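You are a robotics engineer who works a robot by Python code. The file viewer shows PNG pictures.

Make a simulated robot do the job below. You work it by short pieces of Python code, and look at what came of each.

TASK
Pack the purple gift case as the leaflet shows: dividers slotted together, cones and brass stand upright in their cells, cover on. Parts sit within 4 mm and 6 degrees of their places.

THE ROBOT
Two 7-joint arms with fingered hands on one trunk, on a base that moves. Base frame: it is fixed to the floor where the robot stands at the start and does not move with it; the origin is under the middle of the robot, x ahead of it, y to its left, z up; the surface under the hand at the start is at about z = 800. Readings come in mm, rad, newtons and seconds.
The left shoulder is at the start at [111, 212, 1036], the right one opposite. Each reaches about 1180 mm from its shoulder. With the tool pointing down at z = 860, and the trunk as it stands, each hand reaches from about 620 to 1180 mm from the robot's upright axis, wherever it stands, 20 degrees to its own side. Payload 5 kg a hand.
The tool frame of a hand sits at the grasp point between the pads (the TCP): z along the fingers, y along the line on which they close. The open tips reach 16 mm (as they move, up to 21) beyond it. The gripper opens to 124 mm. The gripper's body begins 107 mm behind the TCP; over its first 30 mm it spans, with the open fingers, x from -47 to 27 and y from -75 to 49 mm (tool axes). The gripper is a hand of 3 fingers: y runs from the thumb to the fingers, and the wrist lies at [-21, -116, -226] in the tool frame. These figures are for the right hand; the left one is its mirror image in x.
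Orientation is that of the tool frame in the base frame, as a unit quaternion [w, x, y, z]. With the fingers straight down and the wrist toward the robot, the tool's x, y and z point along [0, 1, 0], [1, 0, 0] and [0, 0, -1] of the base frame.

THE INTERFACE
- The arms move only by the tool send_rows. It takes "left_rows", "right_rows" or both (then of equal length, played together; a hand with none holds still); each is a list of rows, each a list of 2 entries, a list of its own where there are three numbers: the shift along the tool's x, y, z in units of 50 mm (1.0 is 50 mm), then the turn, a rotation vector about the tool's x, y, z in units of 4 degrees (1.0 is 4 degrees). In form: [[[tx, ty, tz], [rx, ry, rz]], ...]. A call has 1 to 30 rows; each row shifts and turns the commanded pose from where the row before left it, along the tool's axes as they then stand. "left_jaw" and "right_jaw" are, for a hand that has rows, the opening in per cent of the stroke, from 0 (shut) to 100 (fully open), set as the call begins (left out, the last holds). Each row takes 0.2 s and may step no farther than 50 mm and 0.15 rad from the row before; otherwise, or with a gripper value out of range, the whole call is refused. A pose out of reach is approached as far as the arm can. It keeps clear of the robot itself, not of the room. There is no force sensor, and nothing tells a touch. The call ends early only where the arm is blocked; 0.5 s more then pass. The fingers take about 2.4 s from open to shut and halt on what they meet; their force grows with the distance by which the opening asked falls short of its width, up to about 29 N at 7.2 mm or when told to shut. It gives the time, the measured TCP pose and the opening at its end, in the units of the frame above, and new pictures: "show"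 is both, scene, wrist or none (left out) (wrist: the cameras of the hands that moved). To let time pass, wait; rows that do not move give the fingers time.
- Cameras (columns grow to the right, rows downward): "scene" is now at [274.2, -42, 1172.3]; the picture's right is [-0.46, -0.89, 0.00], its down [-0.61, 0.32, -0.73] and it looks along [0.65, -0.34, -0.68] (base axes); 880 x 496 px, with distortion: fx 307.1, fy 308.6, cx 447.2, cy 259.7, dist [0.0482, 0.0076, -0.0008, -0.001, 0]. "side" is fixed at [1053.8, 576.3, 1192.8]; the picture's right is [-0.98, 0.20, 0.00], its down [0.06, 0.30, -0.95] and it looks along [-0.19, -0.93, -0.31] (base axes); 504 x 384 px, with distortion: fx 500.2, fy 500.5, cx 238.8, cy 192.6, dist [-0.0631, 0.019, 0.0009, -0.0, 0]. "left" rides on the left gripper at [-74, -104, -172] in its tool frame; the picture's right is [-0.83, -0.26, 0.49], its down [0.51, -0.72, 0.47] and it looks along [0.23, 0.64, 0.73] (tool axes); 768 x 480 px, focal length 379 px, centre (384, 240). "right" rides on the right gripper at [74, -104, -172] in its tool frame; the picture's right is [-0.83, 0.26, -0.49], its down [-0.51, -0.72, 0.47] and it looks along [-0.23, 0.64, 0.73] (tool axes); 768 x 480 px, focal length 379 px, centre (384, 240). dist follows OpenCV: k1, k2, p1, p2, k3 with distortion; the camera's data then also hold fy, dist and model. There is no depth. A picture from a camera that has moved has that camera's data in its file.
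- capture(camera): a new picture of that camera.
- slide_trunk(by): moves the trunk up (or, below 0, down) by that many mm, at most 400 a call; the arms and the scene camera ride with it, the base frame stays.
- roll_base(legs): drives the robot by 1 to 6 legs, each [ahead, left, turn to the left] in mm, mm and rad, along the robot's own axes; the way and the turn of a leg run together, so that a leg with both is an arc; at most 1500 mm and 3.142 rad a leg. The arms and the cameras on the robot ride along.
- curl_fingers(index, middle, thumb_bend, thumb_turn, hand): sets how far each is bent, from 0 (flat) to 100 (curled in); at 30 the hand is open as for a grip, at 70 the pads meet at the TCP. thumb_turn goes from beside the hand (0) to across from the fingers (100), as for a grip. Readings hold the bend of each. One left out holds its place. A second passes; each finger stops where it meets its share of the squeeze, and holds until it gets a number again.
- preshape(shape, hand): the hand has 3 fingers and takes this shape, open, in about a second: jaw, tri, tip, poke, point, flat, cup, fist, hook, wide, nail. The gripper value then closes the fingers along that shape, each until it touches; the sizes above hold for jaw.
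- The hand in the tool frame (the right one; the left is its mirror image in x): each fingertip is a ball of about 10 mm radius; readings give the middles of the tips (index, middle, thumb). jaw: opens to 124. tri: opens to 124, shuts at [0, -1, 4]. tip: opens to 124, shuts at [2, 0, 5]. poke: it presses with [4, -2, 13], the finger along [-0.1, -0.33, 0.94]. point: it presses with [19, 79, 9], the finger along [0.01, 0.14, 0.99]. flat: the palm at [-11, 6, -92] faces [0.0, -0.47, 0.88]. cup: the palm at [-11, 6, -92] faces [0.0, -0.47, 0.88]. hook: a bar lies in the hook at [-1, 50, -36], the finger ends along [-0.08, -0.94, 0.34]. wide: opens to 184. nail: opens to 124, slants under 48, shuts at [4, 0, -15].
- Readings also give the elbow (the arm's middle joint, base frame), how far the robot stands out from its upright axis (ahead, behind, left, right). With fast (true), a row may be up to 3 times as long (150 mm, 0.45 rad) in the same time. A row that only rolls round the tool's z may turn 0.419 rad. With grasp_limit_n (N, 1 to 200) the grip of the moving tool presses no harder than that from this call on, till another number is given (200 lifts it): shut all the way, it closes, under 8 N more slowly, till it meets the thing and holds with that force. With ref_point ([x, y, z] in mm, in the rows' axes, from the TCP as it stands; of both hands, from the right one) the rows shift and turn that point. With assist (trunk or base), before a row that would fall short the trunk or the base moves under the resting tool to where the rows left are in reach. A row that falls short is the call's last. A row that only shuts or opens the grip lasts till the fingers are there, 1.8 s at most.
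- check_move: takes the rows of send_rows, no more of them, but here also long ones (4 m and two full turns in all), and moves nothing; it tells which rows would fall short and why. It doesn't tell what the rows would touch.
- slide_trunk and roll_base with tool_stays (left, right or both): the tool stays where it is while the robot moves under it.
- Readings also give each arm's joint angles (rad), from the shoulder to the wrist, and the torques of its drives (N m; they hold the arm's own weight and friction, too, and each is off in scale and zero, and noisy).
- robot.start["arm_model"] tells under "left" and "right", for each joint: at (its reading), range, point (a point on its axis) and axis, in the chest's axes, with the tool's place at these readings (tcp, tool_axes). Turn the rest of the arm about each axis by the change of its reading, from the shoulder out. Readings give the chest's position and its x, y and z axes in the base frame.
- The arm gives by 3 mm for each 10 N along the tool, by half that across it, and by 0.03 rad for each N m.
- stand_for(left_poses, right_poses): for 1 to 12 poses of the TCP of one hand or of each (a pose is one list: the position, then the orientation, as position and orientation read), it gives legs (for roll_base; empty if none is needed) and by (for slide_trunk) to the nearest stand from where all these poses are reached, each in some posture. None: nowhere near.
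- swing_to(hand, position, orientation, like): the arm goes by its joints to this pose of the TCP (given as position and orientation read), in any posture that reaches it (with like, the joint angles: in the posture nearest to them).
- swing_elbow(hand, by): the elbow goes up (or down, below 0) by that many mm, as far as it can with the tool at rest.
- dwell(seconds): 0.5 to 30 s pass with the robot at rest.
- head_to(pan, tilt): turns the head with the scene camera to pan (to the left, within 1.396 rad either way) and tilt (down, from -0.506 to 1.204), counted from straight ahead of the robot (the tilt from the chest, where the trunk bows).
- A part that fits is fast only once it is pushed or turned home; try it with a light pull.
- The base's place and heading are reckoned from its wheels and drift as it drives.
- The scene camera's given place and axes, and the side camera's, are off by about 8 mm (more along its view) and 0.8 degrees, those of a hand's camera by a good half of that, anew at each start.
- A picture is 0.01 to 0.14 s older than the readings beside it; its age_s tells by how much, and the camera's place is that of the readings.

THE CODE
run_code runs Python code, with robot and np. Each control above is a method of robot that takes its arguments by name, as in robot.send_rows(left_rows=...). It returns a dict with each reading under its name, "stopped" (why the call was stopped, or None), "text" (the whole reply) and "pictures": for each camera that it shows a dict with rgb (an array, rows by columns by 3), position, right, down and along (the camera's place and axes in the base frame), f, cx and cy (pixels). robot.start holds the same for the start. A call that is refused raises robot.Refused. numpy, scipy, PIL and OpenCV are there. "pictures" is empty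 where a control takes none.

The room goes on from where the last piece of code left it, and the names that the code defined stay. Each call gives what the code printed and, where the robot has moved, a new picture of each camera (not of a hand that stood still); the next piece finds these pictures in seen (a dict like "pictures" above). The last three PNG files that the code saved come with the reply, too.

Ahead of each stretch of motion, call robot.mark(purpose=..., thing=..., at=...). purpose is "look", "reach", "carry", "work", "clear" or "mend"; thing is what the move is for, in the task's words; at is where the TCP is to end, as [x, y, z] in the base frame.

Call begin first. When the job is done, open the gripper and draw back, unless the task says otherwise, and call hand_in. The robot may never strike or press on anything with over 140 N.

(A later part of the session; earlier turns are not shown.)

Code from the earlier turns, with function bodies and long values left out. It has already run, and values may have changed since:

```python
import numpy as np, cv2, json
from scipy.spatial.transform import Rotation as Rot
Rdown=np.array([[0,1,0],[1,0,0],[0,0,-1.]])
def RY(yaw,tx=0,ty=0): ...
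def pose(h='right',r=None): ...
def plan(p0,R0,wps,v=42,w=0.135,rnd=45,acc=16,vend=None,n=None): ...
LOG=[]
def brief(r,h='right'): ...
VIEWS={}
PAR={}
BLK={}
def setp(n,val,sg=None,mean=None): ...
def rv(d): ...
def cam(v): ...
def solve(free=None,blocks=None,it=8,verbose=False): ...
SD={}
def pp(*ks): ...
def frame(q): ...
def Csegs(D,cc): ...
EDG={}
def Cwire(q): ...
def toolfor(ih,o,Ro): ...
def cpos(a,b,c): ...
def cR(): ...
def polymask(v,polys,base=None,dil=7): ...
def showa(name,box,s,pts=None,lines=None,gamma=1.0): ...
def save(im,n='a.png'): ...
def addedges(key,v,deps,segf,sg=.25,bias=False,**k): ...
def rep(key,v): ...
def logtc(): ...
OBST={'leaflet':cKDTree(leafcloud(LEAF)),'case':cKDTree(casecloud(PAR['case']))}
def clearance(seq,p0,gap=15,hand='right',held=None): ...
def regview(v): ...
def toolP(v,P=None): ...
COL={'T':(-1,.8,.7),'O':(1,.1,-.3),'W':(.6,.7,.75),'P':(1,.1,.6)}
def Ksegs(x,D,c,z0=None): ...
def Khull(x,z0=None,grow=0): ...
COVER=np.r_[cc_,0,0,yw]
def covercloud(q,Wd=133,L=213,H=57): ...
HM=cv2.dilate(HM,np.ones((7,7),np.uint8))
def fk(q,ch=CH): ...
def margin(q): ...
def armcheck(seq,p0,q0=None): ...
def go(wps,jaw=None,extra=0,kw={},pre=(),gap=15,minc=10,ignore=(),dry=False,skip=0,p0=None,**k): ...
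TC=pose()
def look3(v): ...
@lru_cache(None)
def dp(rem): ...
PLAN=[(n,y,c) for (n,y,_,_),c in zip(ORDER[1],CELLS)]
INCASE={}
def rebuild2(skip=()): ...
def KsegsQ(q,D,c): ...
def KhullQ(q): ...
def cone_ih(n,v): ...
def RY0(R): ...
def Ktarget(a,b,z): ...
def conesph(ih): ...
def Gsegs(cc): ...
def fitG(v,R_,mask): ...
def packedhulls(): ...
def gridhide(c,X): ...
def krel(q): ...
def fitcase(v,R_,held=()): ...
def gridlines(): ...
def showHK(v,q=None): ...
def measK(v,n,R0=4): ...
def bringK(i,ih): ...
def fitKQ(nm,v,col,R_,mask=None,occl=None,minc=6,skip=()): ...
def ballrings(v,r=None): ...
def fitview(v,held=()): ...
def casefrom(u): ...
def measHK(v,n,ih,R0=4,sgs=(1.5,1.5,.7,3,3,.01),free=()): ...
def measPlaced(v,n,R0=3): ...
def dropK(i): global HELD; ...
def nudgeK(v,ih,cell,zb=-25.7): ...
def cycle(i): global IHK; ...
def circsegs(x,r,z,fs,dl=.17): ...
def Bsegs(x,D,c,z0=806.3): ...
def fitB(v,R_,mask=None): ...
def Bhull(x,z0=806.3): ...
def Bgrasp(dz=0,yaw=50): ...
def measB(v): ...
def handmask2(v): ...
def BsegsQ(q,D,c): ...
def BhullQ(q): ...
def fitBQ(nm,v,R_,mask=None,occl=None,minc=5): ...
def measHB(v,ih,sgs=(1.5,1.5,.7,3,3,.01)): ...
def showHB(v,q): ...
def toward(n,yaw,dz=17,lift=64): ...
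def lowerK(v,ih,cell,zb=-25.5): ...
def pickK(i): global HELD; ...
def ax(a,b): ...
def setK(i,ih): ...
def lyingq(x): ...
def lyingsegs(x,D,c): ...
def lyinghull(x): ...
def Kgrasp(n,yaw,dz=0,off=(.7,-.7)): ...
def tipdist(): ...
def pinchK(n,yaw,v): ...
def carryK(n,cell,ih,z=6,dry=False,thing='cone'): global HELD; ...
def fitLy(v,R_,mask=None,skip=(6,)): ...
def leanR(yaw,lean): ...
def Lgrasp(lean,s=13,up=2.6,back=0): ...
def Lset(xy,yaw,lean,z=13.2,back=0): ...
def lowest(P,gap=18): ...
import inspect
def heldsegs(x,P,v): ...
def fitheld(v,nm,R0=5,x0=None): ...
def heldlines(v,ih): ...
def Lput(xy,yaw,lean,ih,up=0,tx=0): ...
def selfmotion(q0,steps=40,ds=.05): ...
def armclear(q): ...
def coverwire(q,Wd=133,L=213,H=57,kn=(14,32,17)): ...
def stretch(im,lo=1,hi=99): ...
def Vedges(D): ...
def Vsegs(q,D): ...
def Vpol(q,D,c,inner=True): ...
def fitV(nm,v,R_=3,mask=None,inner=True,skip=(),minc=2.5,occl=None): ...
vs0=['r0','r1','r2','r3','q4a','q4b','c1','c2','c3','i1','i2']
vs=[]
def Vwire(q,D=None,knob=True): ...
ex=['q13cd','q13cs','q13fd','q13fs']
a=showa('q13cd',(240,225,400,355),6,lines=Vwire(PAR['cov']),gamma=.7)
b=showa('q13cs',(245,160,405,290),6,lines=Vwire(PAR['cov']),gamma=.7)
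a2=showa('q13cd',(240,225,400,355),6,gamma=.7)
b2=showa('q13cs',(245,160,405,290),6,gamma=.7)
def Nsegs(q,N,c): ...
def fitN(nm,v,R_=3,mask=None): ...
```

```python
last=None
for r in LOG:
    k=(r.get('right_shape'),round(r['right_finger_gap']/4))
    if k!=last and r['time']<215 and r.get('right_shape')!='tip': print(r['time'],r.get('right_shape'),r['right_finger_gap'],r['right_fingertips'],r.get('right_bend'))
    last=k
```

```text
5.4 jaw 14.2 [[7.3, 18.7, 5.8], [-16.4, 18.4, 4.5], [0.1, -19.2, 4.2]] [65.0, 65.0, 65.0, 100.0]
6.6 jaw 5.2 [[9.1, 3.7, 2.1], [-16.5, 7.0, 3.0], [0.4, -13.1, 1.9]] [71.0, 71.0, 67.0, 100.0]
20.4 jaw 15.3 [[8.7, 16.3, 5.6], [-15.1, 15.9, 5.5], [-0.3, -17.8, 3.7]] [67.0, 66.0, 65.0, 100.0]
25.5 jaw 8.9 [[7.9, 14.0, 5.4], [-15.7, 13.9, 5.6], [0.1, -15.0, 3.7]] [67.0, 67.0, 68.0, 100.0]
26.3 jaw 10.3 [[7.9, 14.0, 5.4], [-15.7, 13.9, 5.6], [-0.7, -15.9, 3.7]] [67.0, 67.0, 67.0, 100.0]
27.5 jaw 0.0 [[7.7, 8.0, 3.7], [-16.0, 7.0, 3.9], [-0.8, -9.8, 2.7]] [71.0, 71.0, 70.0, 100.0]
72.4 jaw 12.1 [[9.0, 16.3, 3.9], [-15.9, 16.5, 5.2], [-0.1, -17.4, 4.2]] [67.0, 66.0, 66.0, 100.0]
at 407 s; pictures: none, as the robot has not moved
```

```python
print({r.get('right_shape') for r in LOG})
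for r in LOG:
    if r['time']<90:
        p,R=pose('right',r); e=Rot.from_matrix(R@Rdown.T).as_euler('xyz',degrees=True)
        print(r['time'],r.get('right_shape'),p.round(),e.round(),r['right_finger_gap'],r['right_fingertips'],np.round(r['right_joint angles'],2),r['right_elbow'])
```

```text
{'tip', 'jaw'}
5.4 jaw [683. -93. 830.] [  0.  -0. -18.] 14.2 [[7.3, 18.7, 5.8], [-16.4, 18.4, 4.5], [0.1, -19.2, 4.2]] [-0.46  2.46  1.12  2.22  1.1  -1.41  1.9 ] [470.8, -489.5, 1190.8]
6.6 jaw [684. -94. 829.] [  0.  -0. -18.] 5.2 [[9.1, 3.7, 2.1], [-16.5, 7.0, 3.0], [0.4, -13.1, 1.9]] [-0.46  2.46  1.12  2.22  1.1  -1.4   1.9 ] [471.4, -488.8, 1188.0]
10.7 jaw [ 577. -566.  868.] [ -0.  -0. -16.] 3.0 [[7.8, 4.0, 2.6], [-14.6, 7.0, 3.4], [0.7, -12.2, 3.3]] [-0.17  1.31  1.1   2.18  1.17 -1.35  0.65] [53.4, -681.5, 960.8]
11.6 jaw [ 576. -566.  859.] [  1.  -2. -15.] 3.0 [[7.8, 4.0, 2.6], [-14.6, 7.0, 3.4], [0.7, -12.2, 3.3]] [-0.17  1.29  1.09  2.18  1.15 -1.31  0.64] [45.1, -678.9, 958.9]
12.9 jaw [ 574. -566.  844.] [  1.  -2. -16.] 2.6 [[7.8, 4.0, 2.6], [-16.9, 7.3, 4.6], [0.7, -12.2, 3.3]] [-0.18  1.28  1.06  2.19  1.13 -1.29  0.66] [42.5, -678.6, 953.4]
14.4 jaw [ 576. -564.  842.] [ -3.  -3. -15.] 2.6 [[7.8, 4.0, 2.6], [-16.9, 7.3, 4.6], [-1.4, -11.6, 3.5]] [-0.18  1.29  1.05  2.22  1.06 -1.29  0.67] [42.3, -679.3, 954.6]
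15.6 jaw [ 576. -567.  850.] [ -7.  -2. -16.] 2.1 [[7.2, 4.0, 2.9], [-15.5, 6.8, 4.2], [-1.4, -11.6, 3.5]] [-0.18  1.33  1.05  2.23  1.03 -1.36  0.68] [60.7, -683.8, 969.3]
17.0 jaw [ 576. -564.  843.] [ -8.  -3. -15.] 2.1 [[7.2, 4.0, 2.9], [-15.5, 6.8, 4.2], [-1.4, -11.6, 3.5]] [-0.19  1.33  1.04  2.24  0.99 -1.35  0.69] [56.9, -683.9, 969.4]
18.7 jaw [ 577. -568.  829.] [ -8.  -2. -15.] 2.2 [[7.2, 4.0, 2.9], [-15.5, 6.8, 4.2], [-1.4, -11.6, 3.5]] [-0.23  1.32  1.04  2.23  0.98 -1.32  0.7 ] [50.7, -680.9, 971.5]
20.4 jaw [ 578. -567.  874.] [ -8.  -2. -15.] 15.3 [[8.7, 16.3, 5.6], [-15.1, 15.9, 5.5], [-0.3, -17.8, 3.7]] [-0.18  1.35  1.1   2.22  1.06 -1.4   0.67] [65.1, -685.4, 973.7]
24.0 jaw [ 808. -242.  869.] [ 0. -0. 69.] 15.4 [[8.7, 16.3, 5.6], [-15.1, 15.9, 5.5], [-0.3, -17.8, 3.7]] [-0.55  2.2   1.2   1.6   2.19 -0.96 -0.75] [407.2, -582.4, 1126.3]
25.5 jaw [ 804. -234.  830.] [-0.  0. 70.] 8.9 [[7.9, 14.0, 5.4], [-15.7, 13.9, 5.6], [0.1, -15.0, 3.7]] [-0.59  2.2   1.18  1.62  2.18 -0.91 -0.77] [412.4, -578.1, 1115.6]
26.3 jaw [ 803. -238.  830.] [-0.  0. 70.] 10.3 [[7.9, 14.0, 5.4], [-15.7, 13.9, 5.6], [-0.7, -15.9, 3.7]] [-0.59  2.2   1.18  1.62  2.18 -0.92 -0.78] [408.5, -581.1, 1113.7]
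27.5 jaw [ 804. -238.  831.] [-0.  0. 70.] 0.0 [[7.7, 8.0, 3.7], [-16.0, 7.0, 3.9], [-0.8, -9.8, 2.7]] [-0.59  2.2   1.18  1.62  2.18 -0.92 -0.78] [405.5, -579.3, 1113.2]
31.8 jaw [ 535. -561.  868.] [ -0.  -1. -10.] 0.0 [[8.3, 6.6, 4.6], [-15.1, 8.9, 3.2], [0.0, -9.0, 2.6]] [-0.14  1.2   1.14  2.25  1.22 -1.37  0.5 ] [16.6, -670.7, 926.9]
34.1 jaw [ 506. -462.  872.] [ -0.  -1. -10.] 0.0 [[8.6, 8.9, 4.5], [-16.0, 7.4, 3.9], [0.0, -9.0, 2.6]] [-0.14  1.23  1.12  2.46  1.18 -1.45  0.74] [27.8, -673.0, 939.7]
37.0 jaw [ 329. -615.  872.] [ 0. -8.  7.] 0.0 [[8.6, 8.9, 4.5], [-16.0, 8.5, 4.9], [0.0, -9.0, 2.6]] [-0.04  0.7   1.5   2.28  1.6  -1.61 -0.25] [-114.4, -547.8, 773.3]
40.0 jaw [ 366. -608.  851.] [-1. -8.  8.] 0.0 [[8.6, 8.9, 4.5], [-16.0, 8.5, 4.9], [0.0, -9.0, 2.6]] [-0.02  0.72  1.38  2.29  1.52 -1.54 -0.24] [-97.9, -553.8, 771.3]
64.3 jaw [ 481. -555.  849.] [-1. -8. -7.] 0.0 [[8.6, 8.9, 4.5], [-16.3, 7.5, 4.2], [0.0, -9.0, 2.6]] [ 0.04  0.92  1.09  2.38  1.15 -1.42  0.3 ] [-33.0, -613.5, 817.1]
66.5 jaw [ 520. -578.  860.] [-0. -7. -7.] 0.0 [[8.6, 8.9, 4.5], [-16.3, 7.5, 4.2], [0.0, -9.0, 2.6]] [ 0.07  1.03  1.04  2.26  1.17 -1.39  0.3 ] [-1.4, -637.8, 845.8]
67.6 jaw [ 520. -578.  856.] [-1. -5. -7.] 0.0 [[8.6, 8.9, 4.5], [-16.3, 7.5, 4.2], [0.0, -9.0, 2.6]] [ 0.06  1.05  1.03  2.26  1.17 -1.41  0.33] [3.2, -639.2, 856.2]
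68.8 jaw [ 522. -577.  847.] [-1. -5. -7.] 0.0 [[8.6, 8.9, 4.5], [-16.3, 7.5, 4.2], [0.0, -9.0, 2.6]] [ 0.06  1.04  1.02  2.26  1.16 -1.4   0.32] [2.3, -641.3, 849.5]
70.3 jaw [ 522. -579.  830.] [-1. -5. -7.] 0.0 [[8.6, 8.9, 4.5], [-16.3, 7.5, 4.2], [0.0, -9.0, 2.6]] [ 0.05  1.01  0.99  2.26  1.13 -1.36  0.3 ] [-7.0, -633.8, 840.3]
72.4 jaw [ 530. -517.  924.] [-0.  0.  5.] 12.1 [[9.0, 16.3, 3.9], [-15.9, 16.5, 5.2], [-0.1, -17.4, 4.2]] [ 0.13  1.24  1.03  2.23  1.42 -1.5   0.3 ] [60.3, -672.3, 919.0]
80.5 tip [1035.   -4.  867.] [-0.  0. 73.] 6.6 [[4.0, 14.4, 5.8], [-13.0, -3.8, -56.9], [0.0, -14.4, 3.8]] [ 2.17  0.02 -0.71  0.4   1.27 -1.44 -1.  ] [592.5, -201.5, 1024.9]
81.6 tip [1036.   -2.  845.] [-0.  0. 73.] 6.6 [[4.0, 14.4, 5.8], [-13.0, -3.8, -56.9], [0.0, -14.4, 3.8]] [ 2.14  0.02 -0.71  0.4   1.26 -1.42 -1.01] [591.5, -196.3, 1013.2]
82.8 tip [1035.   -2.  829.] [-0.  0. 73.] 6.5 [[3.7, 12.5, 6.1], [-13.0, -3.8, -56.9], [0.0, -14.4, 3.8]] [ 2.12  0.02 -0.7   0.39  1.26 -1.41 -1.03] [588.9, -194.6, 1002.1]
83.9 tip [1035.   -1.  830.] [-0.  0. 73.] 0.0 [[3.7, 7.2, 5.0], [-12.5, -4.8, -62.3], [0.2, -9.4, 3.0]] [ 2.12  0.02 -0.7   0.39  1.26 -1.41 -1.03] [588.9, -194.6, 1002.1]
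85.6 tip [1036.   -0.  885.] [-0.  0. 73.] 0.0 [[5.4, 6.9, 5.4], [-13.1, -2.8, -71.1], [0.6, -9.0, 3.1]] [ 2.21 -0.   -0.68  0.33  1.26 -1.45 -1.03] [591.5, -187.0, 1045.7]
88.3 tip [ 767. -143.  944.] [-1. -1. 67.] 0.0 [[5.4, 6.9, 5.4], [-13.1, -2.8, -71.1], [0.6, -9.0, 3.1]] [ 1.76  0.62 -0.55  1.76  1.44 -1.68 -0.29] [480.3, -473.1, 875.4]
at 407 s; pictures: none, as the robot has not moved
```

```python
COVER=PAR['cov'].copy(); COVER[3:5]=0
rebuild2()
def Vgrasp(q,dz=0):
    o,R=frame(q); Rt=R@Rdown; return o+R@np.array([0,0,16.2+dz])-Rt@np.array([-3.8,-.4,0]),Rt
def Vtarget(z):  # cover's lower edge z mm over the rim
    return cpos(0,0,z+PAR['Vdim'][2]),rv([0,0,PAR['case'][5]])
def Vsph(ih):
    X=covercloud(np.zeros(6),134,214,56); X=X[X[:,2]<1]; return np.c_[ih[0]+X@ih[1].T,np.full(len(X),.5)]
G=Vgrasp(COVER); H_=Vgrasp(COVER,24); print(G[0])
L0=(TC[0]+[0,0,70],TC[1])
s1=plan(*TC,[L0]); a1=armcheck(s1,TC)
s2=plan(*L0,[(np.array([650,-335,930.]),RY(12)),(H_[0]+[-25,-45,28],RY(0)),H_]); a2=armcheck(s2,L0,a1['q']); print(len(s2),a2,{k:int(v.min()) for k,v in clearance(s2,L0,60).items()})
s3=plan(*H_,[G]); a3=armcheck(s3,H_,a2['q']); print(a3,fk(a3['q'])[3][3])
o,Ro=frame(COVER); ihV=(G[1].T@(o-G[0]),G[1].T@Ro); print(ihV[0])
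T=toolfor(ihV,*Vtarget(42)); T2=toolfor(ihV,*Vtarget(-27.5)); print(T[0],T2[0])
SV=Vsph(ihV); print(len(SV)); ob=OBST.pop('cover')
wps=[(np.r_[G[0][:2],945.],G[1]),(np.array([640,-240,950.]),RY(-14)),(T[0]+cR()@np.array([-22,70,4.]),T[1]),T]
s4=plan(*G,wps,v=36,acc=10); a4=armcheck(s4,G,a3['q']); print(len(s4),a4,fk(a4['q'])[3][3]); c=clearance(s4,G,14,held=SV)
for k in c: print(k,c[k])
s5=plan(*T,[T2]); a5=armcheck(s5,T,a4['q']); print(a5,fk(a5['q'])[3][3]); c=clearance(s5,T,14,held=SV)
for k in c: print(k,c[k])
OBST['cover']=ob
for q in selfmotion(a5['q'])[::6]: print('  ',q,fk(q)[3][3],armclear(q),round(margin(q),2))
```

```text
[817.49 -62.36 876.55]
18 {'near': 'packed', 'clear': 195, 'margin': 0.3, 'err': 0.0, 'dq': 0.14, 'elbow_z': 994, 'q': array([ 2.48,  0.65, -1.67,  1.85,  1.14, -1.36,  1.3 ])} {'leaflet': 89, 'case': 73, 'cover': 25, 'packed': 55, 'wall': 299}
{'near': 'packed', 'clear': 184, 'margin': 0.49, 'err': 0.0, 'dq': 0.02, 'elbow_z': 1113, 'q': array([ 2.45,  0.66, -1.69,  1.86,  1.1 , -1.34,  1.32])} [ 503.88 -475.53 1113.73]
[-3.8 -0.4 16.2]
[ 568.27 -576.66  946.67] [ 568.35 -576.62  877.17]
4476
22 {'near': 'packed', 'clear': 185, 'margin': 0.17, 'err': 0.0, 'dq': 0.08, 'elbow_z': 1012, 'q': array([ 2.67,  1.76, -1.61,  2.15,  1.28, -1.45,  0.72])} [  60.91 -688.39 1012.61]
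leaflet [159 159 160 149 124  96  67  49  48  59  72  78  79  78  78  75  72  67  61  55  51  50]
case [337 337 338 322 293 263 233 203 174 146 116  85  59  45  45  45  45  45  44  43  42  42]
packed [356 356 357 340 310 280 249 220 193 164 131  97  64  35  25  25  25  25  24  23  23  29]
wall [263 263 263 267 280 299 318 337 356 374 389 396 397 397 395 392 388 383 377 371 367 366]
{'near': 'packed', 'clear': 198, 'margin': 0.3, 'err': 0.0, 'dq': 0.05, 'elbow_z': 1004, 'q': array([ 2.61,  1.81, -1.71,  2.18,  1.19, -1.31,  0.76])} [  40.27 -685.31 1004.67]
leaflet [47 39 26 19 18]
case [36 19  4  4  1]
packed [28 23 19 13  8]
wall [366 366 366 366 366]
   [ 2.91  1.83 -1.96  2.18  1.16 -1.39  0.73] [  48.96 -683.1   971.32] ('table', 187) 0.06
   [ 2.68  1.81 -1.77  2.18  1.18 -1.33  0.75] [  42.14 -684.98  996.7 ] ('table', 196) 0.29
   [ 2.45  1.8  -1.59  2.18  1.2  -1.28  0.77] [  36.95 -685.6  1020.31] ('packed', 198) 0.33
   [ 2.23  1.81 -1.4   2.18  1.22 -1.22  0.79] [  32.81 -685.16 1043.98] ('packed', 198) 0.33
   [ 2.    1.82 -1.21  2.18  1.24 -1.17  0.81] [  29.51 -683.5  1069.59] ('packed', 198) 0.33
   [ 1.78  1.85 -1.03  2.18  1.26 -1.1   0.84] [  27.19 -680.04 1099.5 ] ('packed', 198) 0.33
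   [ 1.55  1.9  -0.87  2.18  1.28 -1.01  0.87] [  26.66 -673.36 1136.99] ('packed', 198) 0.33
   [ 1.33  1.98 -0.73  2.18  1.31 -0.9   0.91] [  30.06 -660.57 1185.81] ('packed', 198) 0.33
   [ 1.12  2.09 -0.63  2.18  1.34 -0.75  0.96] [  41.42 -637.59 1246.49] ('packed', 198) 0.33
at 407 s; pictures: none, as the robot has not moved
```

```python
robot.mark(purpose='clear',thing='teal cone',at=[float(x) for x in L0[0]])
L0=(TC[0]+np.array([4,14,76]),TC[1])
r=go([(TC[0]+[0,0,45],TC[1]),L0],gap=14,minc=2); logtc()
look3('z0'); m,k=fitview('z0')
save(showa('z0',(180,130,580,480),4,lines=[l for n_,ab in INCASE.items() for l in (Bhull if n_=='B' else Khull)(cpos(*ab,0),z0=PAR['case'][2]-26)],gamma=.7),'a.png')
print(INCASE)
```

```text
rows 5 {'leaflet': 116, 'case': 8, 'packed': 2, 'cover': 450, 'wall': 427} 
 arm {'near': 'packed', 'clear': 180, 'margin': 0.36, 'err': 0.0, 'dq': 0.05, 'elbow_z': 987, 'q': array([ 2.61,  1.88, -1.58,  2.01,  1.79, -1.29, -0.28])}
t 408.9 stop None p [ 520.2 -590.7  926. ] rpy [-0.84 -0.81 24.5 ] gap 11.8 tips [[2.4, 17.3, 5.5], [-12.4, -4.9, -56.8], [-0.6, -17.7, 4.4]] elbow [4.3, -678.4, 999.4]
   reading-cmd [ 1.02  0.67 -0.84] [ 0.   -0.24  0.14]
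   q [2.592, 1.885, -1.562, 2.014, 1.791, -1.283, -0.291]
view [-1.22  1.12  0.98 -0.07 -0.14 -0.12] case [ 566.67 -580.02  -20.65] grid n 128 med 0.34
case z0 0:0.17(24) 1:0.12(60) 2:0.19(17) 3:-0.10(58) 6:0.18(113) 8:0.28(79) 9:0.13(67) 10:-0.17(133)
{'P2': (40, 80), 'T3': (40, 40), 'O1': (40, 0), 'W4': (40, -40), 'T4': (40, -80), 'O3': (0, 80), 'W3': (0, 40), 'B': (0, 0), 'W1': (0, -40), 'O2': (0, -80), 'T2': (-40, 80), 'W2': (-40, 40), 'O4': (-40, 0), 'P1': (-40, -80), 'T1': (-40, -40)}
at 409 s; pictures: scene, right, side, a.png
```

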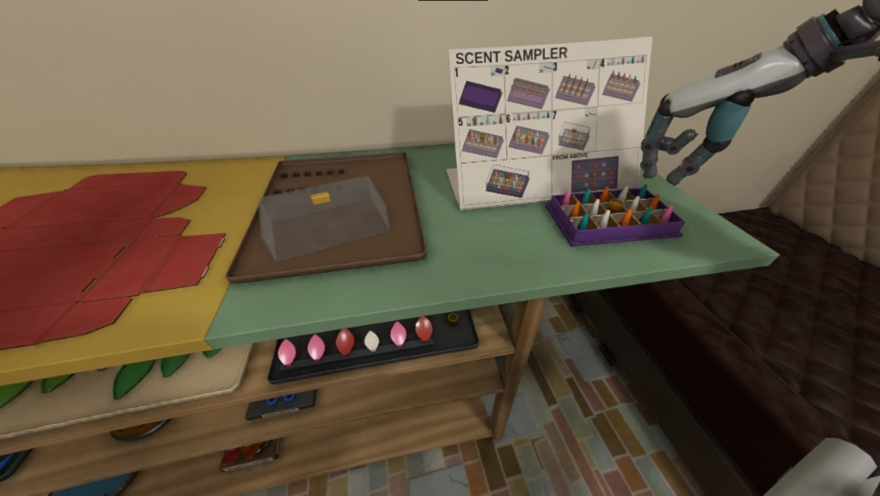

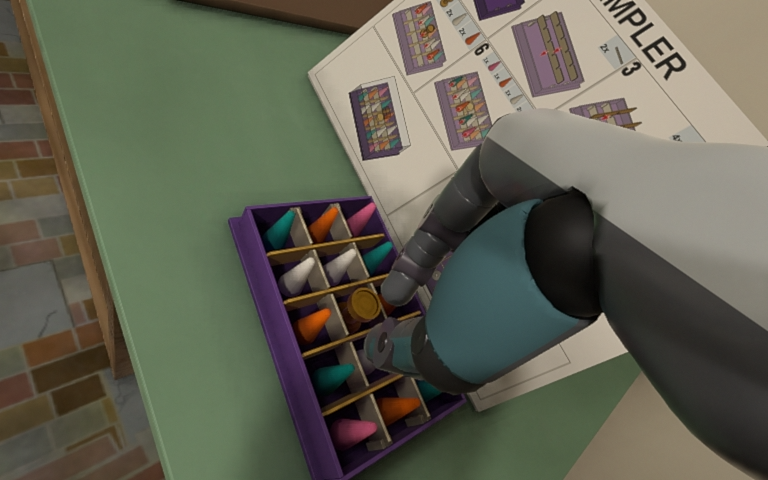

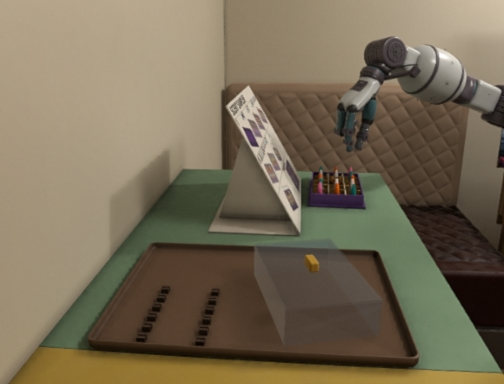

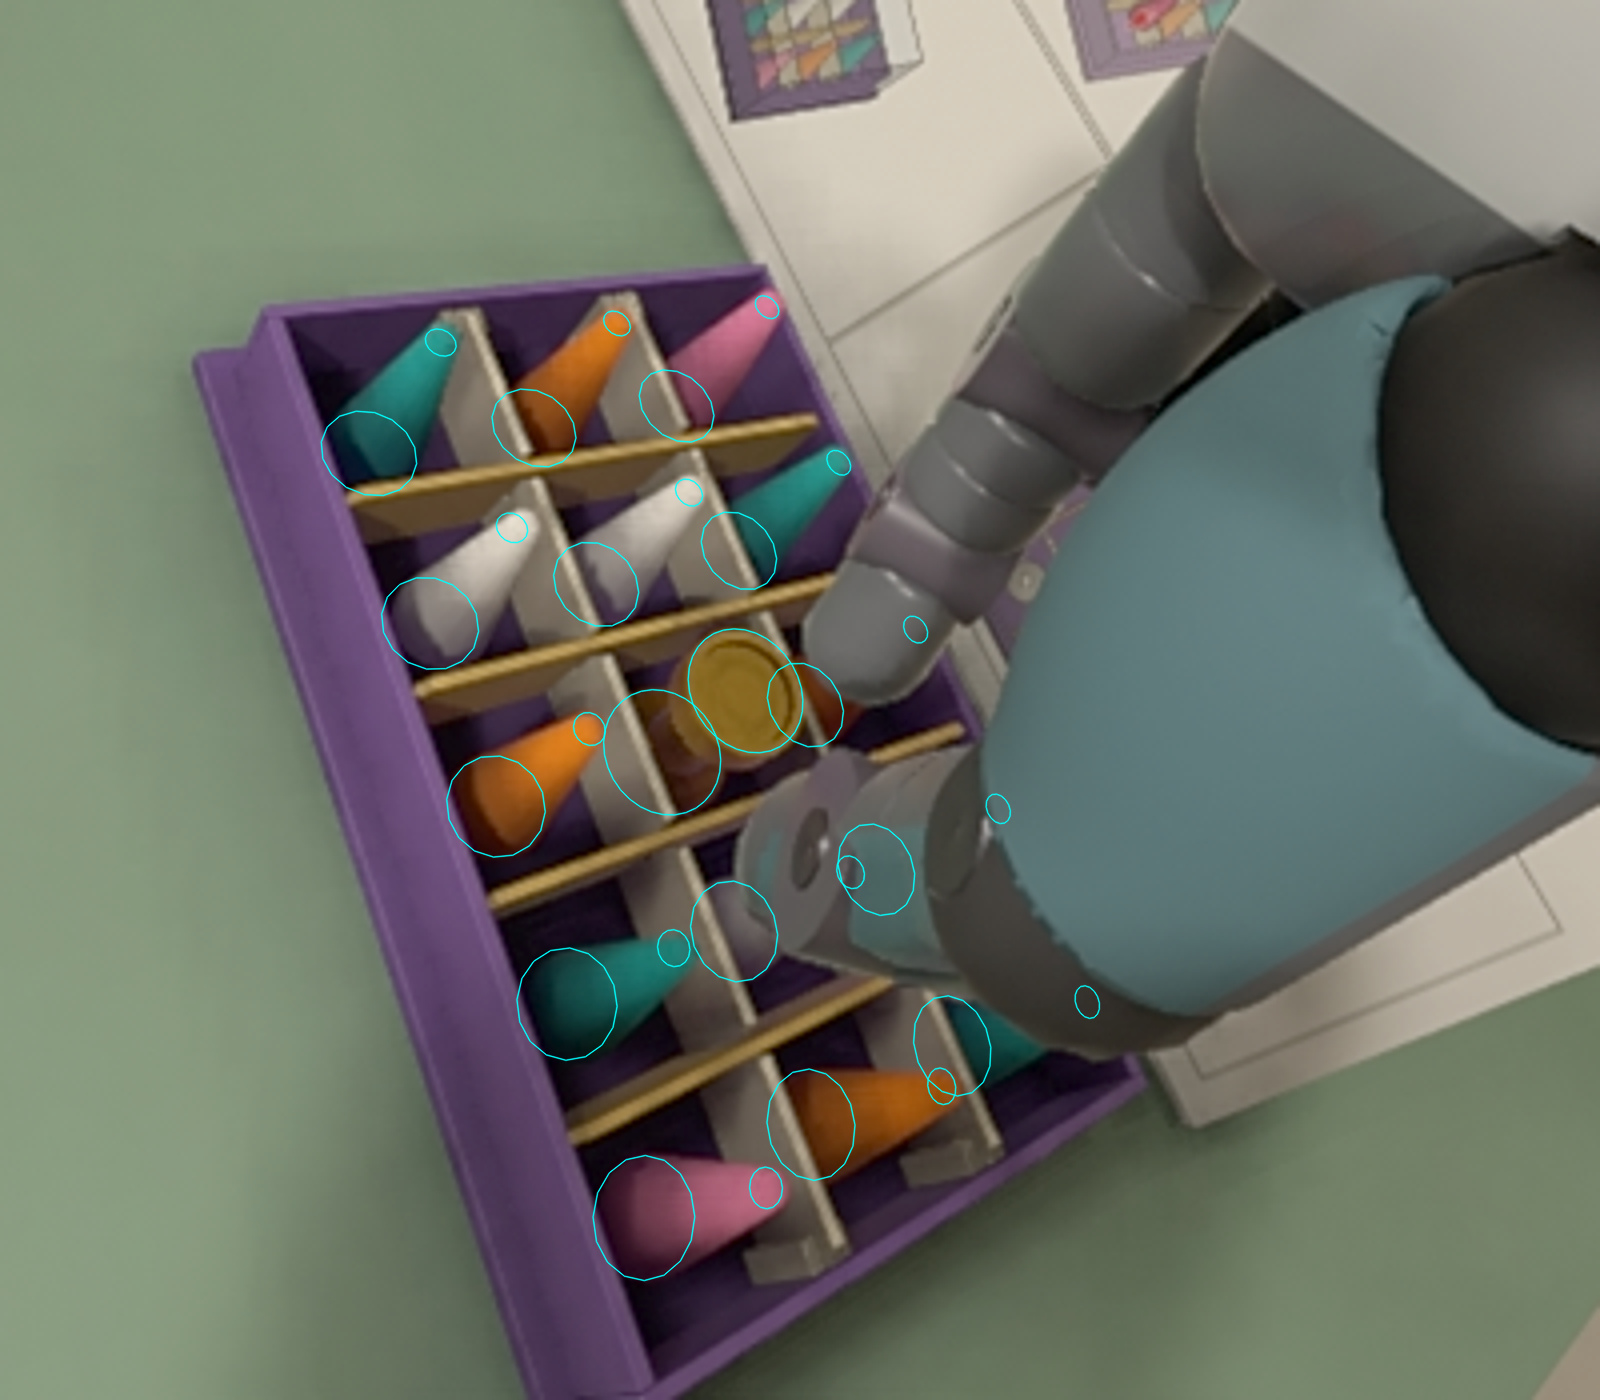

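```python
cv=[(v,V['r']['time']) for v,V in VIEWS.items() if V['cam']=='right' and ('grid',v) in BLK]
T_=dict(cv); tplace={PLAN[i][0]:T_[f'q{i}f'] for i in range(15) if f'q{i}f' in T_}; tplace['P2']=163.8; tplace['B']=270.2
def Dsegs(ab,c,hz=45.0):
    o=cpos(ab[0],ab[1],-26); cl=c-o; S=list(Ksegs(np.zeros(2),PAR['Kdim'],cl,z0=0.0)[:2])
    ct=np.array([0,0,hz]); d=ct-cl; d/=np.linalg.norm(d); u=np.array([0,0,1.])-d*d[2]; u/=np.linalg.norm(u); t=np.cross(d,u)
    for f in (-.7,0,.7):
        n=u*np.cos(f)+t*np.sin(f); tt=np.cross(d,n); S.append((ct+3.05*n-.9*tt,ct+3.05*n+.9*tt,n))
    S=np.array(S,float); S[:,:2]+=o; return S
def hull(k): return (Bhull if k=='B' else Khull)(cpos(*INCASE[k],0),z0=PAR['case'][2]-26)
HMD=cv2.dilate(HM,np.ones((5,5),np.uint8))
res={}
for n_,ab in INCASE.items():
    if n_=='B': continue
    nm='d'+n_; setp(nm,ab,(4,4)); vs_=[v for v,t in cv if t>tplace[n_]+.1]
    for R_ in (4,2):
        for v in vs_:
            c=cam(v)['c']; dist=np.linalg.norm(cpos(*ab,0)-c)
            oth=[hull(k) for k in INCASE if k!=n_ and tplace[k]<T_[v]+5 and np.linalg.norm(cpos(*INCASE[k],0)-c)<dist]
            if v[0]=='q' and v[-1]=='c': oth.append(KhullQ(PAR['h'+v])) if 'h'+v in PAR else None
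            m=polymask(v,oth,base=HMD,dil=5)
            addedges(nm,v,[nm],lambda P,c=c,nm=nm:Dsegs(P[nm],c),R_=R_,pol=[COL[n_[0]]]*5,mask=m,minc=6,step=1.0,occl=gridhide,bias=True)
        solve(free=[nm],blocks=lambda k:k[0]==nm)
    nv=sum((nm,v) in BLK for v in vs_); rr=np.concatenate([BLK[(nm,v)][1](PAR)/EDG[(nm,v)][2] for v in vs_ if (nm,v) in BLK]) if nv else [0]
    e=PAR[nm]-ab; res[n_]=e; print(n_,ab,'off',e,'=',round(np.hypot(*e),1),'views',nv,'med px',np.median(np.abs(rr)).round(2),'sd',SD.get(nm))
    for v in vs_: BLK.pop((nm,v),None)
a=showa('z0s',(530,145,700,255),9,lines=[l[1:] [0] for l in [hull(k) for k in INCASE]],gamma=.8); save(a,'a.png')
```

```text
P2 (40, 80) off [0.98 0.77] = 1.2 views 34 med px 0.33 sd [0.02 0.02]
T3 (40, 40) off [-0.86  0.56] = 1.0 views 26 med px 0.26 sd [0.02 0.02]
O1 (40, 0) off [0.77 0.5 ] = 0.9 views 22 med px 0.45 sd [0.02 0.01]
W4 (40, -40) off [ 0.85 -0.69] = 1.1 views 16 med px 0.49 sd [0.02 0.01]
T4 (40, -80) off [ 0.25 -0.64] = 0.7 views 11 med px 0.47 sd [0.04 0.02]
O3 (0, 80) off [-0.65 -0.22] = 0.7 views 25 med px 0.29 sd [0.02 0.02]
W3 (0, 40) off [0.28 0.42] = 0.5 views 20 med px 0.3 sd [0.03 0.02]
W1 (0, -40) off [-0.73  0.61] = 0.9 views 11 med px 0.44 sd [0.03 0.02]
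O2 (0, -80) off [ 1.   -1.17] = 1.5 views 5 med px 0.24 sd [0.04 0.02]
T2 (-40, 80) off [0.14 0.54] = 0.6 views 13 med px 0.3 sd [0.02 0.02]
W2 (-40, 40) off [1.93 0.14] = 1.9 views 10 med px 0.22 sd [0.03 0.02]
O4 (-40, 0) off [-1.42 -0.27] = 1.4 views 7 med px 0.3 sd [0.03 0.02]
P1 (-40, -80) off [ 1.01 -0.73] = 1.2 views 4 med px 0.3 sd [0.06 0.02]
T1 (-40, -40) off [ 0.7  -1.29] = 1.5 views 1 med px 0.41 sd [0.09 0.05]
at 409 s; pictures: a.png
```

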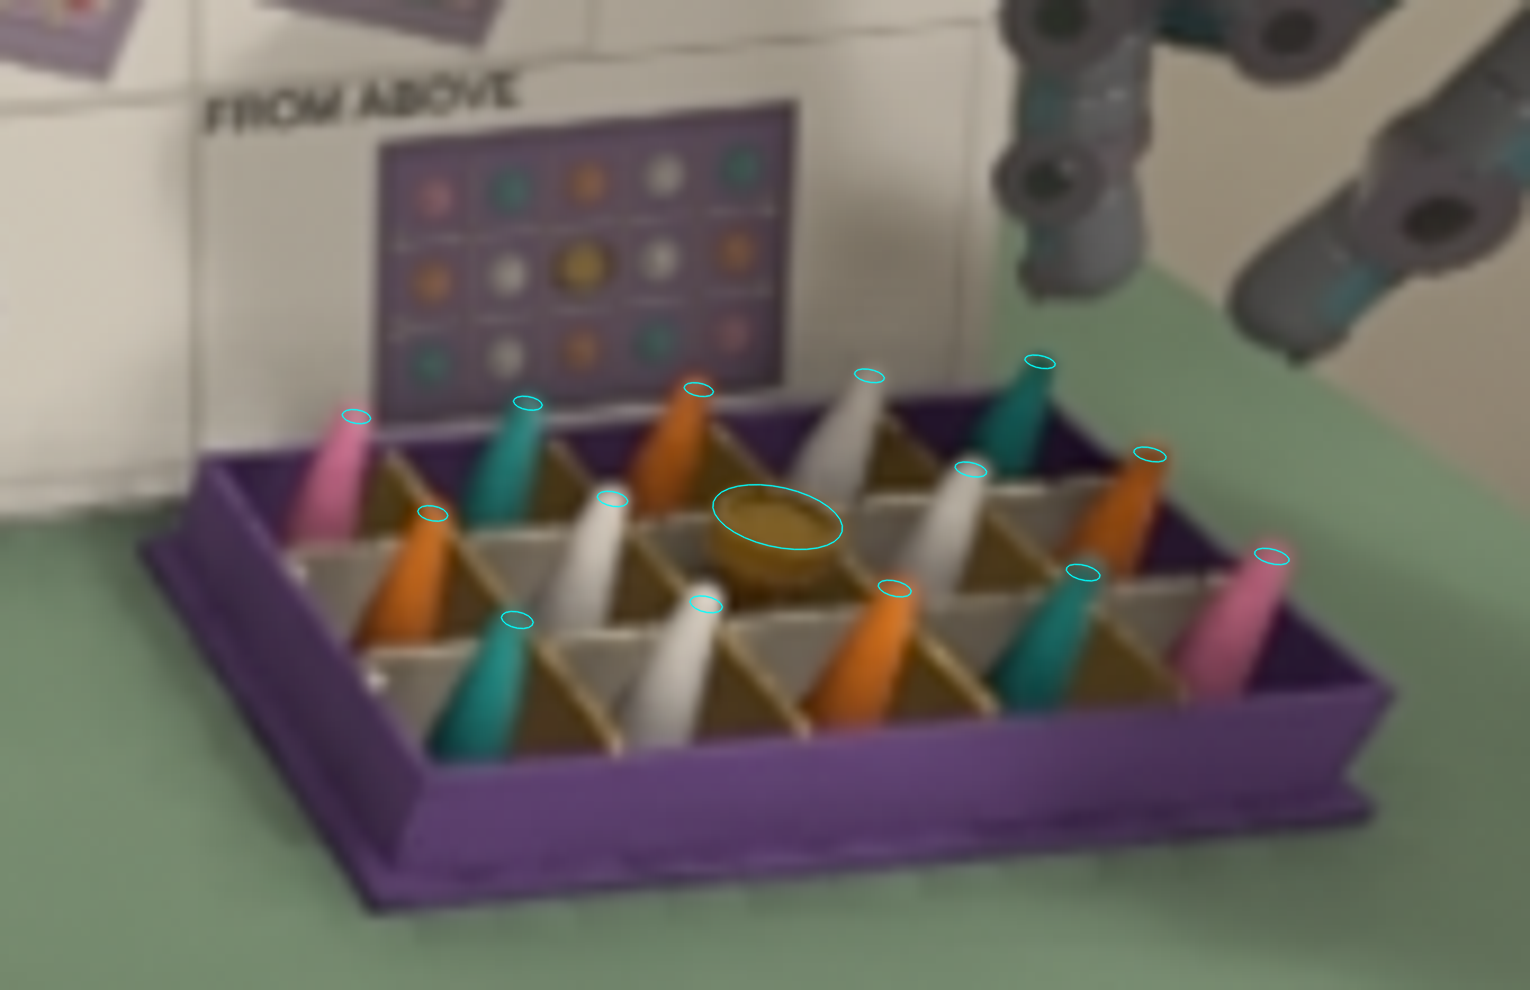

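```python
rebuild2()
print({k:int(v.min()) for k,v in clearance([TC],TC,124).items()})
G=Vgrasp(COVER); H_=Vgrasp(COVER,22)
robot.mark(purpose='reach',thing='cover',at=[float(x) for x in G[0]])
r=robot.preshape(shape='jaw',hand='right'); LAST=r; brief(r)
wps=[(np.array([650,-335,932.]),RY(12)),(H_[0]+[-22,-40,30],RY(0)),H_]
print({k:v for k,v in clearance(plan(*TC,wps),TC,124).items() if k=='leaflet'})
r=go(wps,jaw=27,gap=40,kw=dict(grasp_limit_n=200)); logtc()
look3('v0'); 
save(showa('v0',(0,0,768,480),2,lines=Vwire(COVER),gamma=.7),'a.png')
```

```text
{'leaflet': 117, 'case': 83, 'packed': 61, 'cover': 413, 'wall': 413}
t 409.8 stop None p [ 520.4 -590.6  925.8] rpy [-1.   -0.78 24.6 ] gap 120.9 tips [[8.7, 67.5, 5.5], [-16.1, 68.2, 5.3], [0.5, -70.7, 2.8]] elbow [4.3, -678.4, 999.4]
{'leaflet': array([116, 112, 106, 100,  94,  87,  81,  75,  70,  71,  84, 108, 134, 159, 189, 220, 245, 259])}
rows 18 {'leaflet': 96, 'case': 79, 'packed': 61, 'cover': 19, 'wall': 300} 
 arm {'near': 'packed', 'clear': 189, 'margin': 0.3, 'err': 0.0, 'dq': 0.14, 'elbow_z': 999, 'q': array([ 2.46,  0.66, -1.66,  1.85,  1.13, -1.37,  1.3 ])}
t 413.9 stop None p [816.5 -61.  897.1] rpy [-0.08 -0.24 -2.43] gap 31.1 tips [[8.3, 25.3, 4.6], [-15.9, 27.1, 5.1], [0.0, -27.8, 3.3]] elbow [500.6, -475.4, 1120.4]
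   reading-cmd [-0.99  1.36 -1.45] [-0.09 -0.24 -0.03]
   q [2.473, 0.654, -1.665, 1.857, 1.131, -1.365, 1.304]
at 414 s; pictures: scene, right, side, a.png
```

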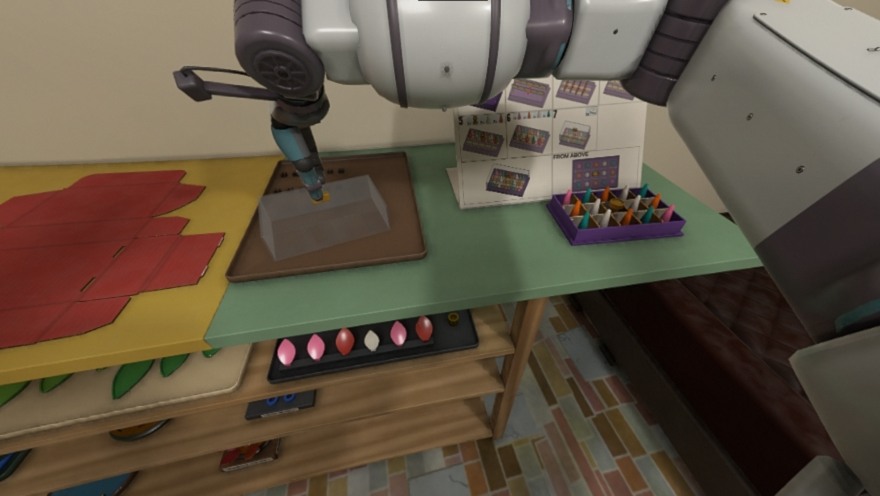

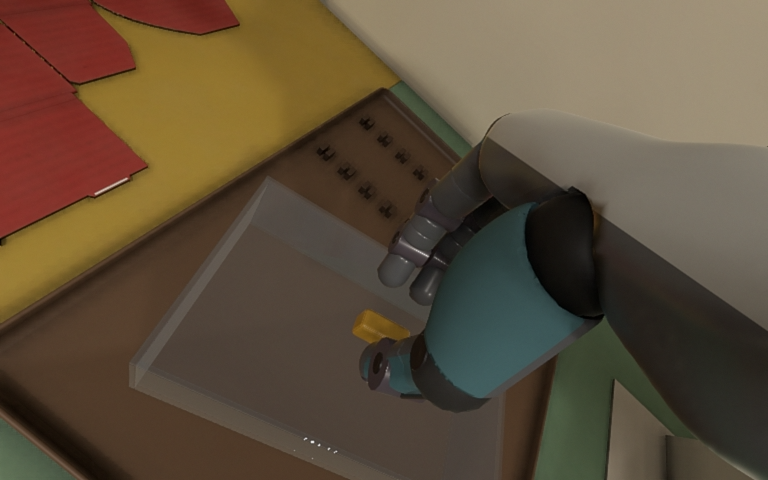

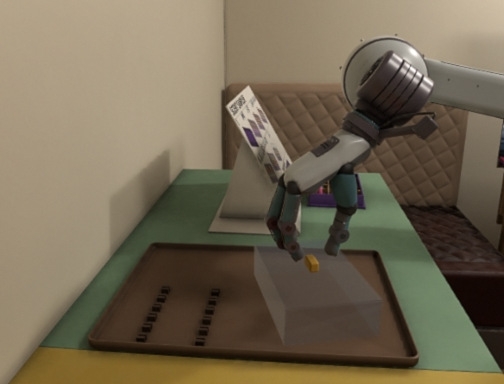

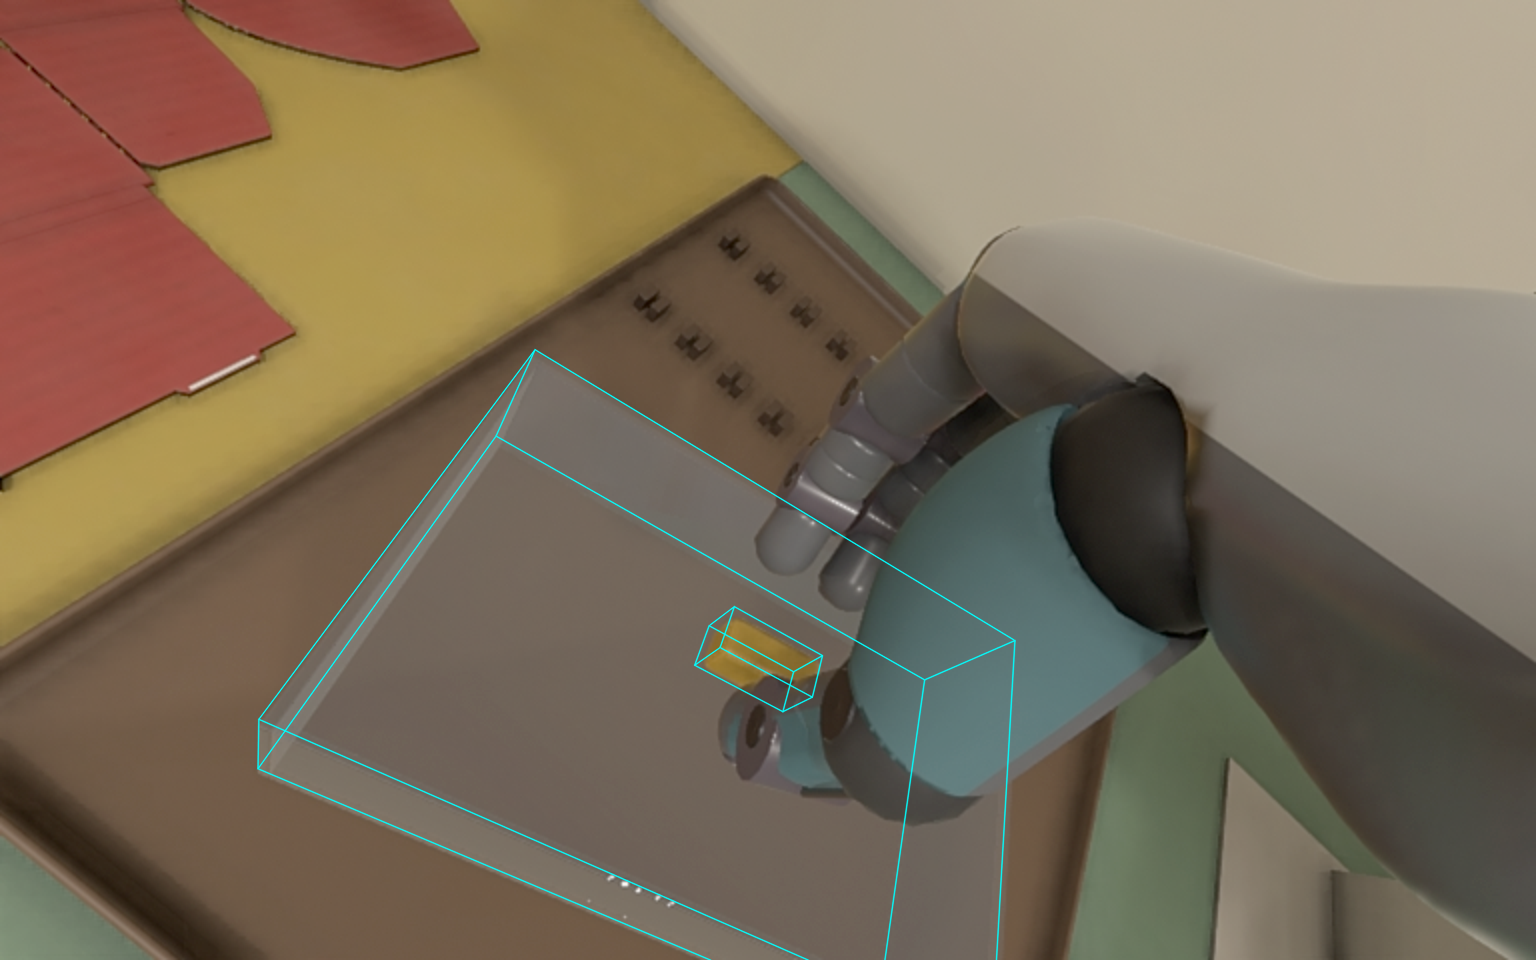

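```python
JM=np.zeros_like(HM); cv2.fillPoly(JM,[np.int32([(370,280),(390,232),(428,174),(478,132),(515,103),(560,103),(768,138),(768,480),(735,475),(655,425),(601,330),(497,408),(460,420),(400,405),(368,397),(353,365),(360,335),(372,315),(372,300)])],1)
JM2=np.zeros_like(HM); cv2.fillPoly(JM2,[np.int32([(374,280),(392,234),(428,174),(478,132),(515,103),(560,103),(768,138),(768,480),(735,475),(655,425),(601,330),(497,408),(460,420),(400,405),(368,397),(355,365),(362,340),(385,333),(420,328),(405,300)])],1)
for R_ in (4,2,1.5):
    fitV('cov','v0',R_,mask=JM); fitN('cov','v0',R_,mask=JM2)
    solve(free=['cov','Vdim','Ndim','v:v0']+['v:'+v for v in vs],blocks=lambda k:k[0] in('cov','covN'))
pp('cov','Vdim','Ndim','v:v0'); rep('cov','v0'); rep('covN','v0')
def Vwire(q,D=None,knob=True):
    D=PAR['Vdim'] if D is None else D; w=coverwire(q,D[0],D[1],D[2],PAR['Ndim']); return w if knob else w[:6]
p,R=toolP('v0'); G=Vgrasp(PAR['cov']); print(p,G[0],R.T@(PAR['cov'][:3]-p))
a=stretch(showa('v0',(115,335,195,405),11)); b=stretch(showa('v0',(115,335,195,405),11)); 
ln=showa('v0',(115,335,195,405),11,lines=Vwire(PAR['cov'])); m_=(ln[...,0]<60)&(ln[...,2]>200); b[m_]=ln[m_]
c_=stretch(showa('v0',(230,165,310,235),11)); d_=stretch(showa('v0',(450,405,530,475),11))
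save(np.vstack([np.hstack([a,b]),np.hstack([c_,d_])]),'a.png')
```

```text
cov [816.94 -66.15 860.46  -0.    -0.22  -2.41] ± [0.07 0.14 0.11 0.04 0.04 0.03]
Vdim [133.72 213.01  56.05   2.92] ± [0.06 0.11 0.07 0.06]
Ndim [12.93 30.49 16.78] ± [0.02 0.06 0.07]
v:v0 [ 1.06  0.54 -1.06  0.21 -0.23 -0.04] ± [0.12 0.16 0.15 0.07 0.06 0.05]
cov v0 top a+1:0.18(40) top b+1:-0.04(73) top b-1:0.13(22) bot a-1:-0.08(68) up -1+1:0.04(7) in a+1:0.24(38) in b-1:0.83(1)
covN v0 0:-0.13(17) 4:0.47(5)
[816.58 -60.86 896.66] [817.44 -62.37 876.66] [-5.31  0.34 36.2 ]
at 414 s; pictures: a.png
```

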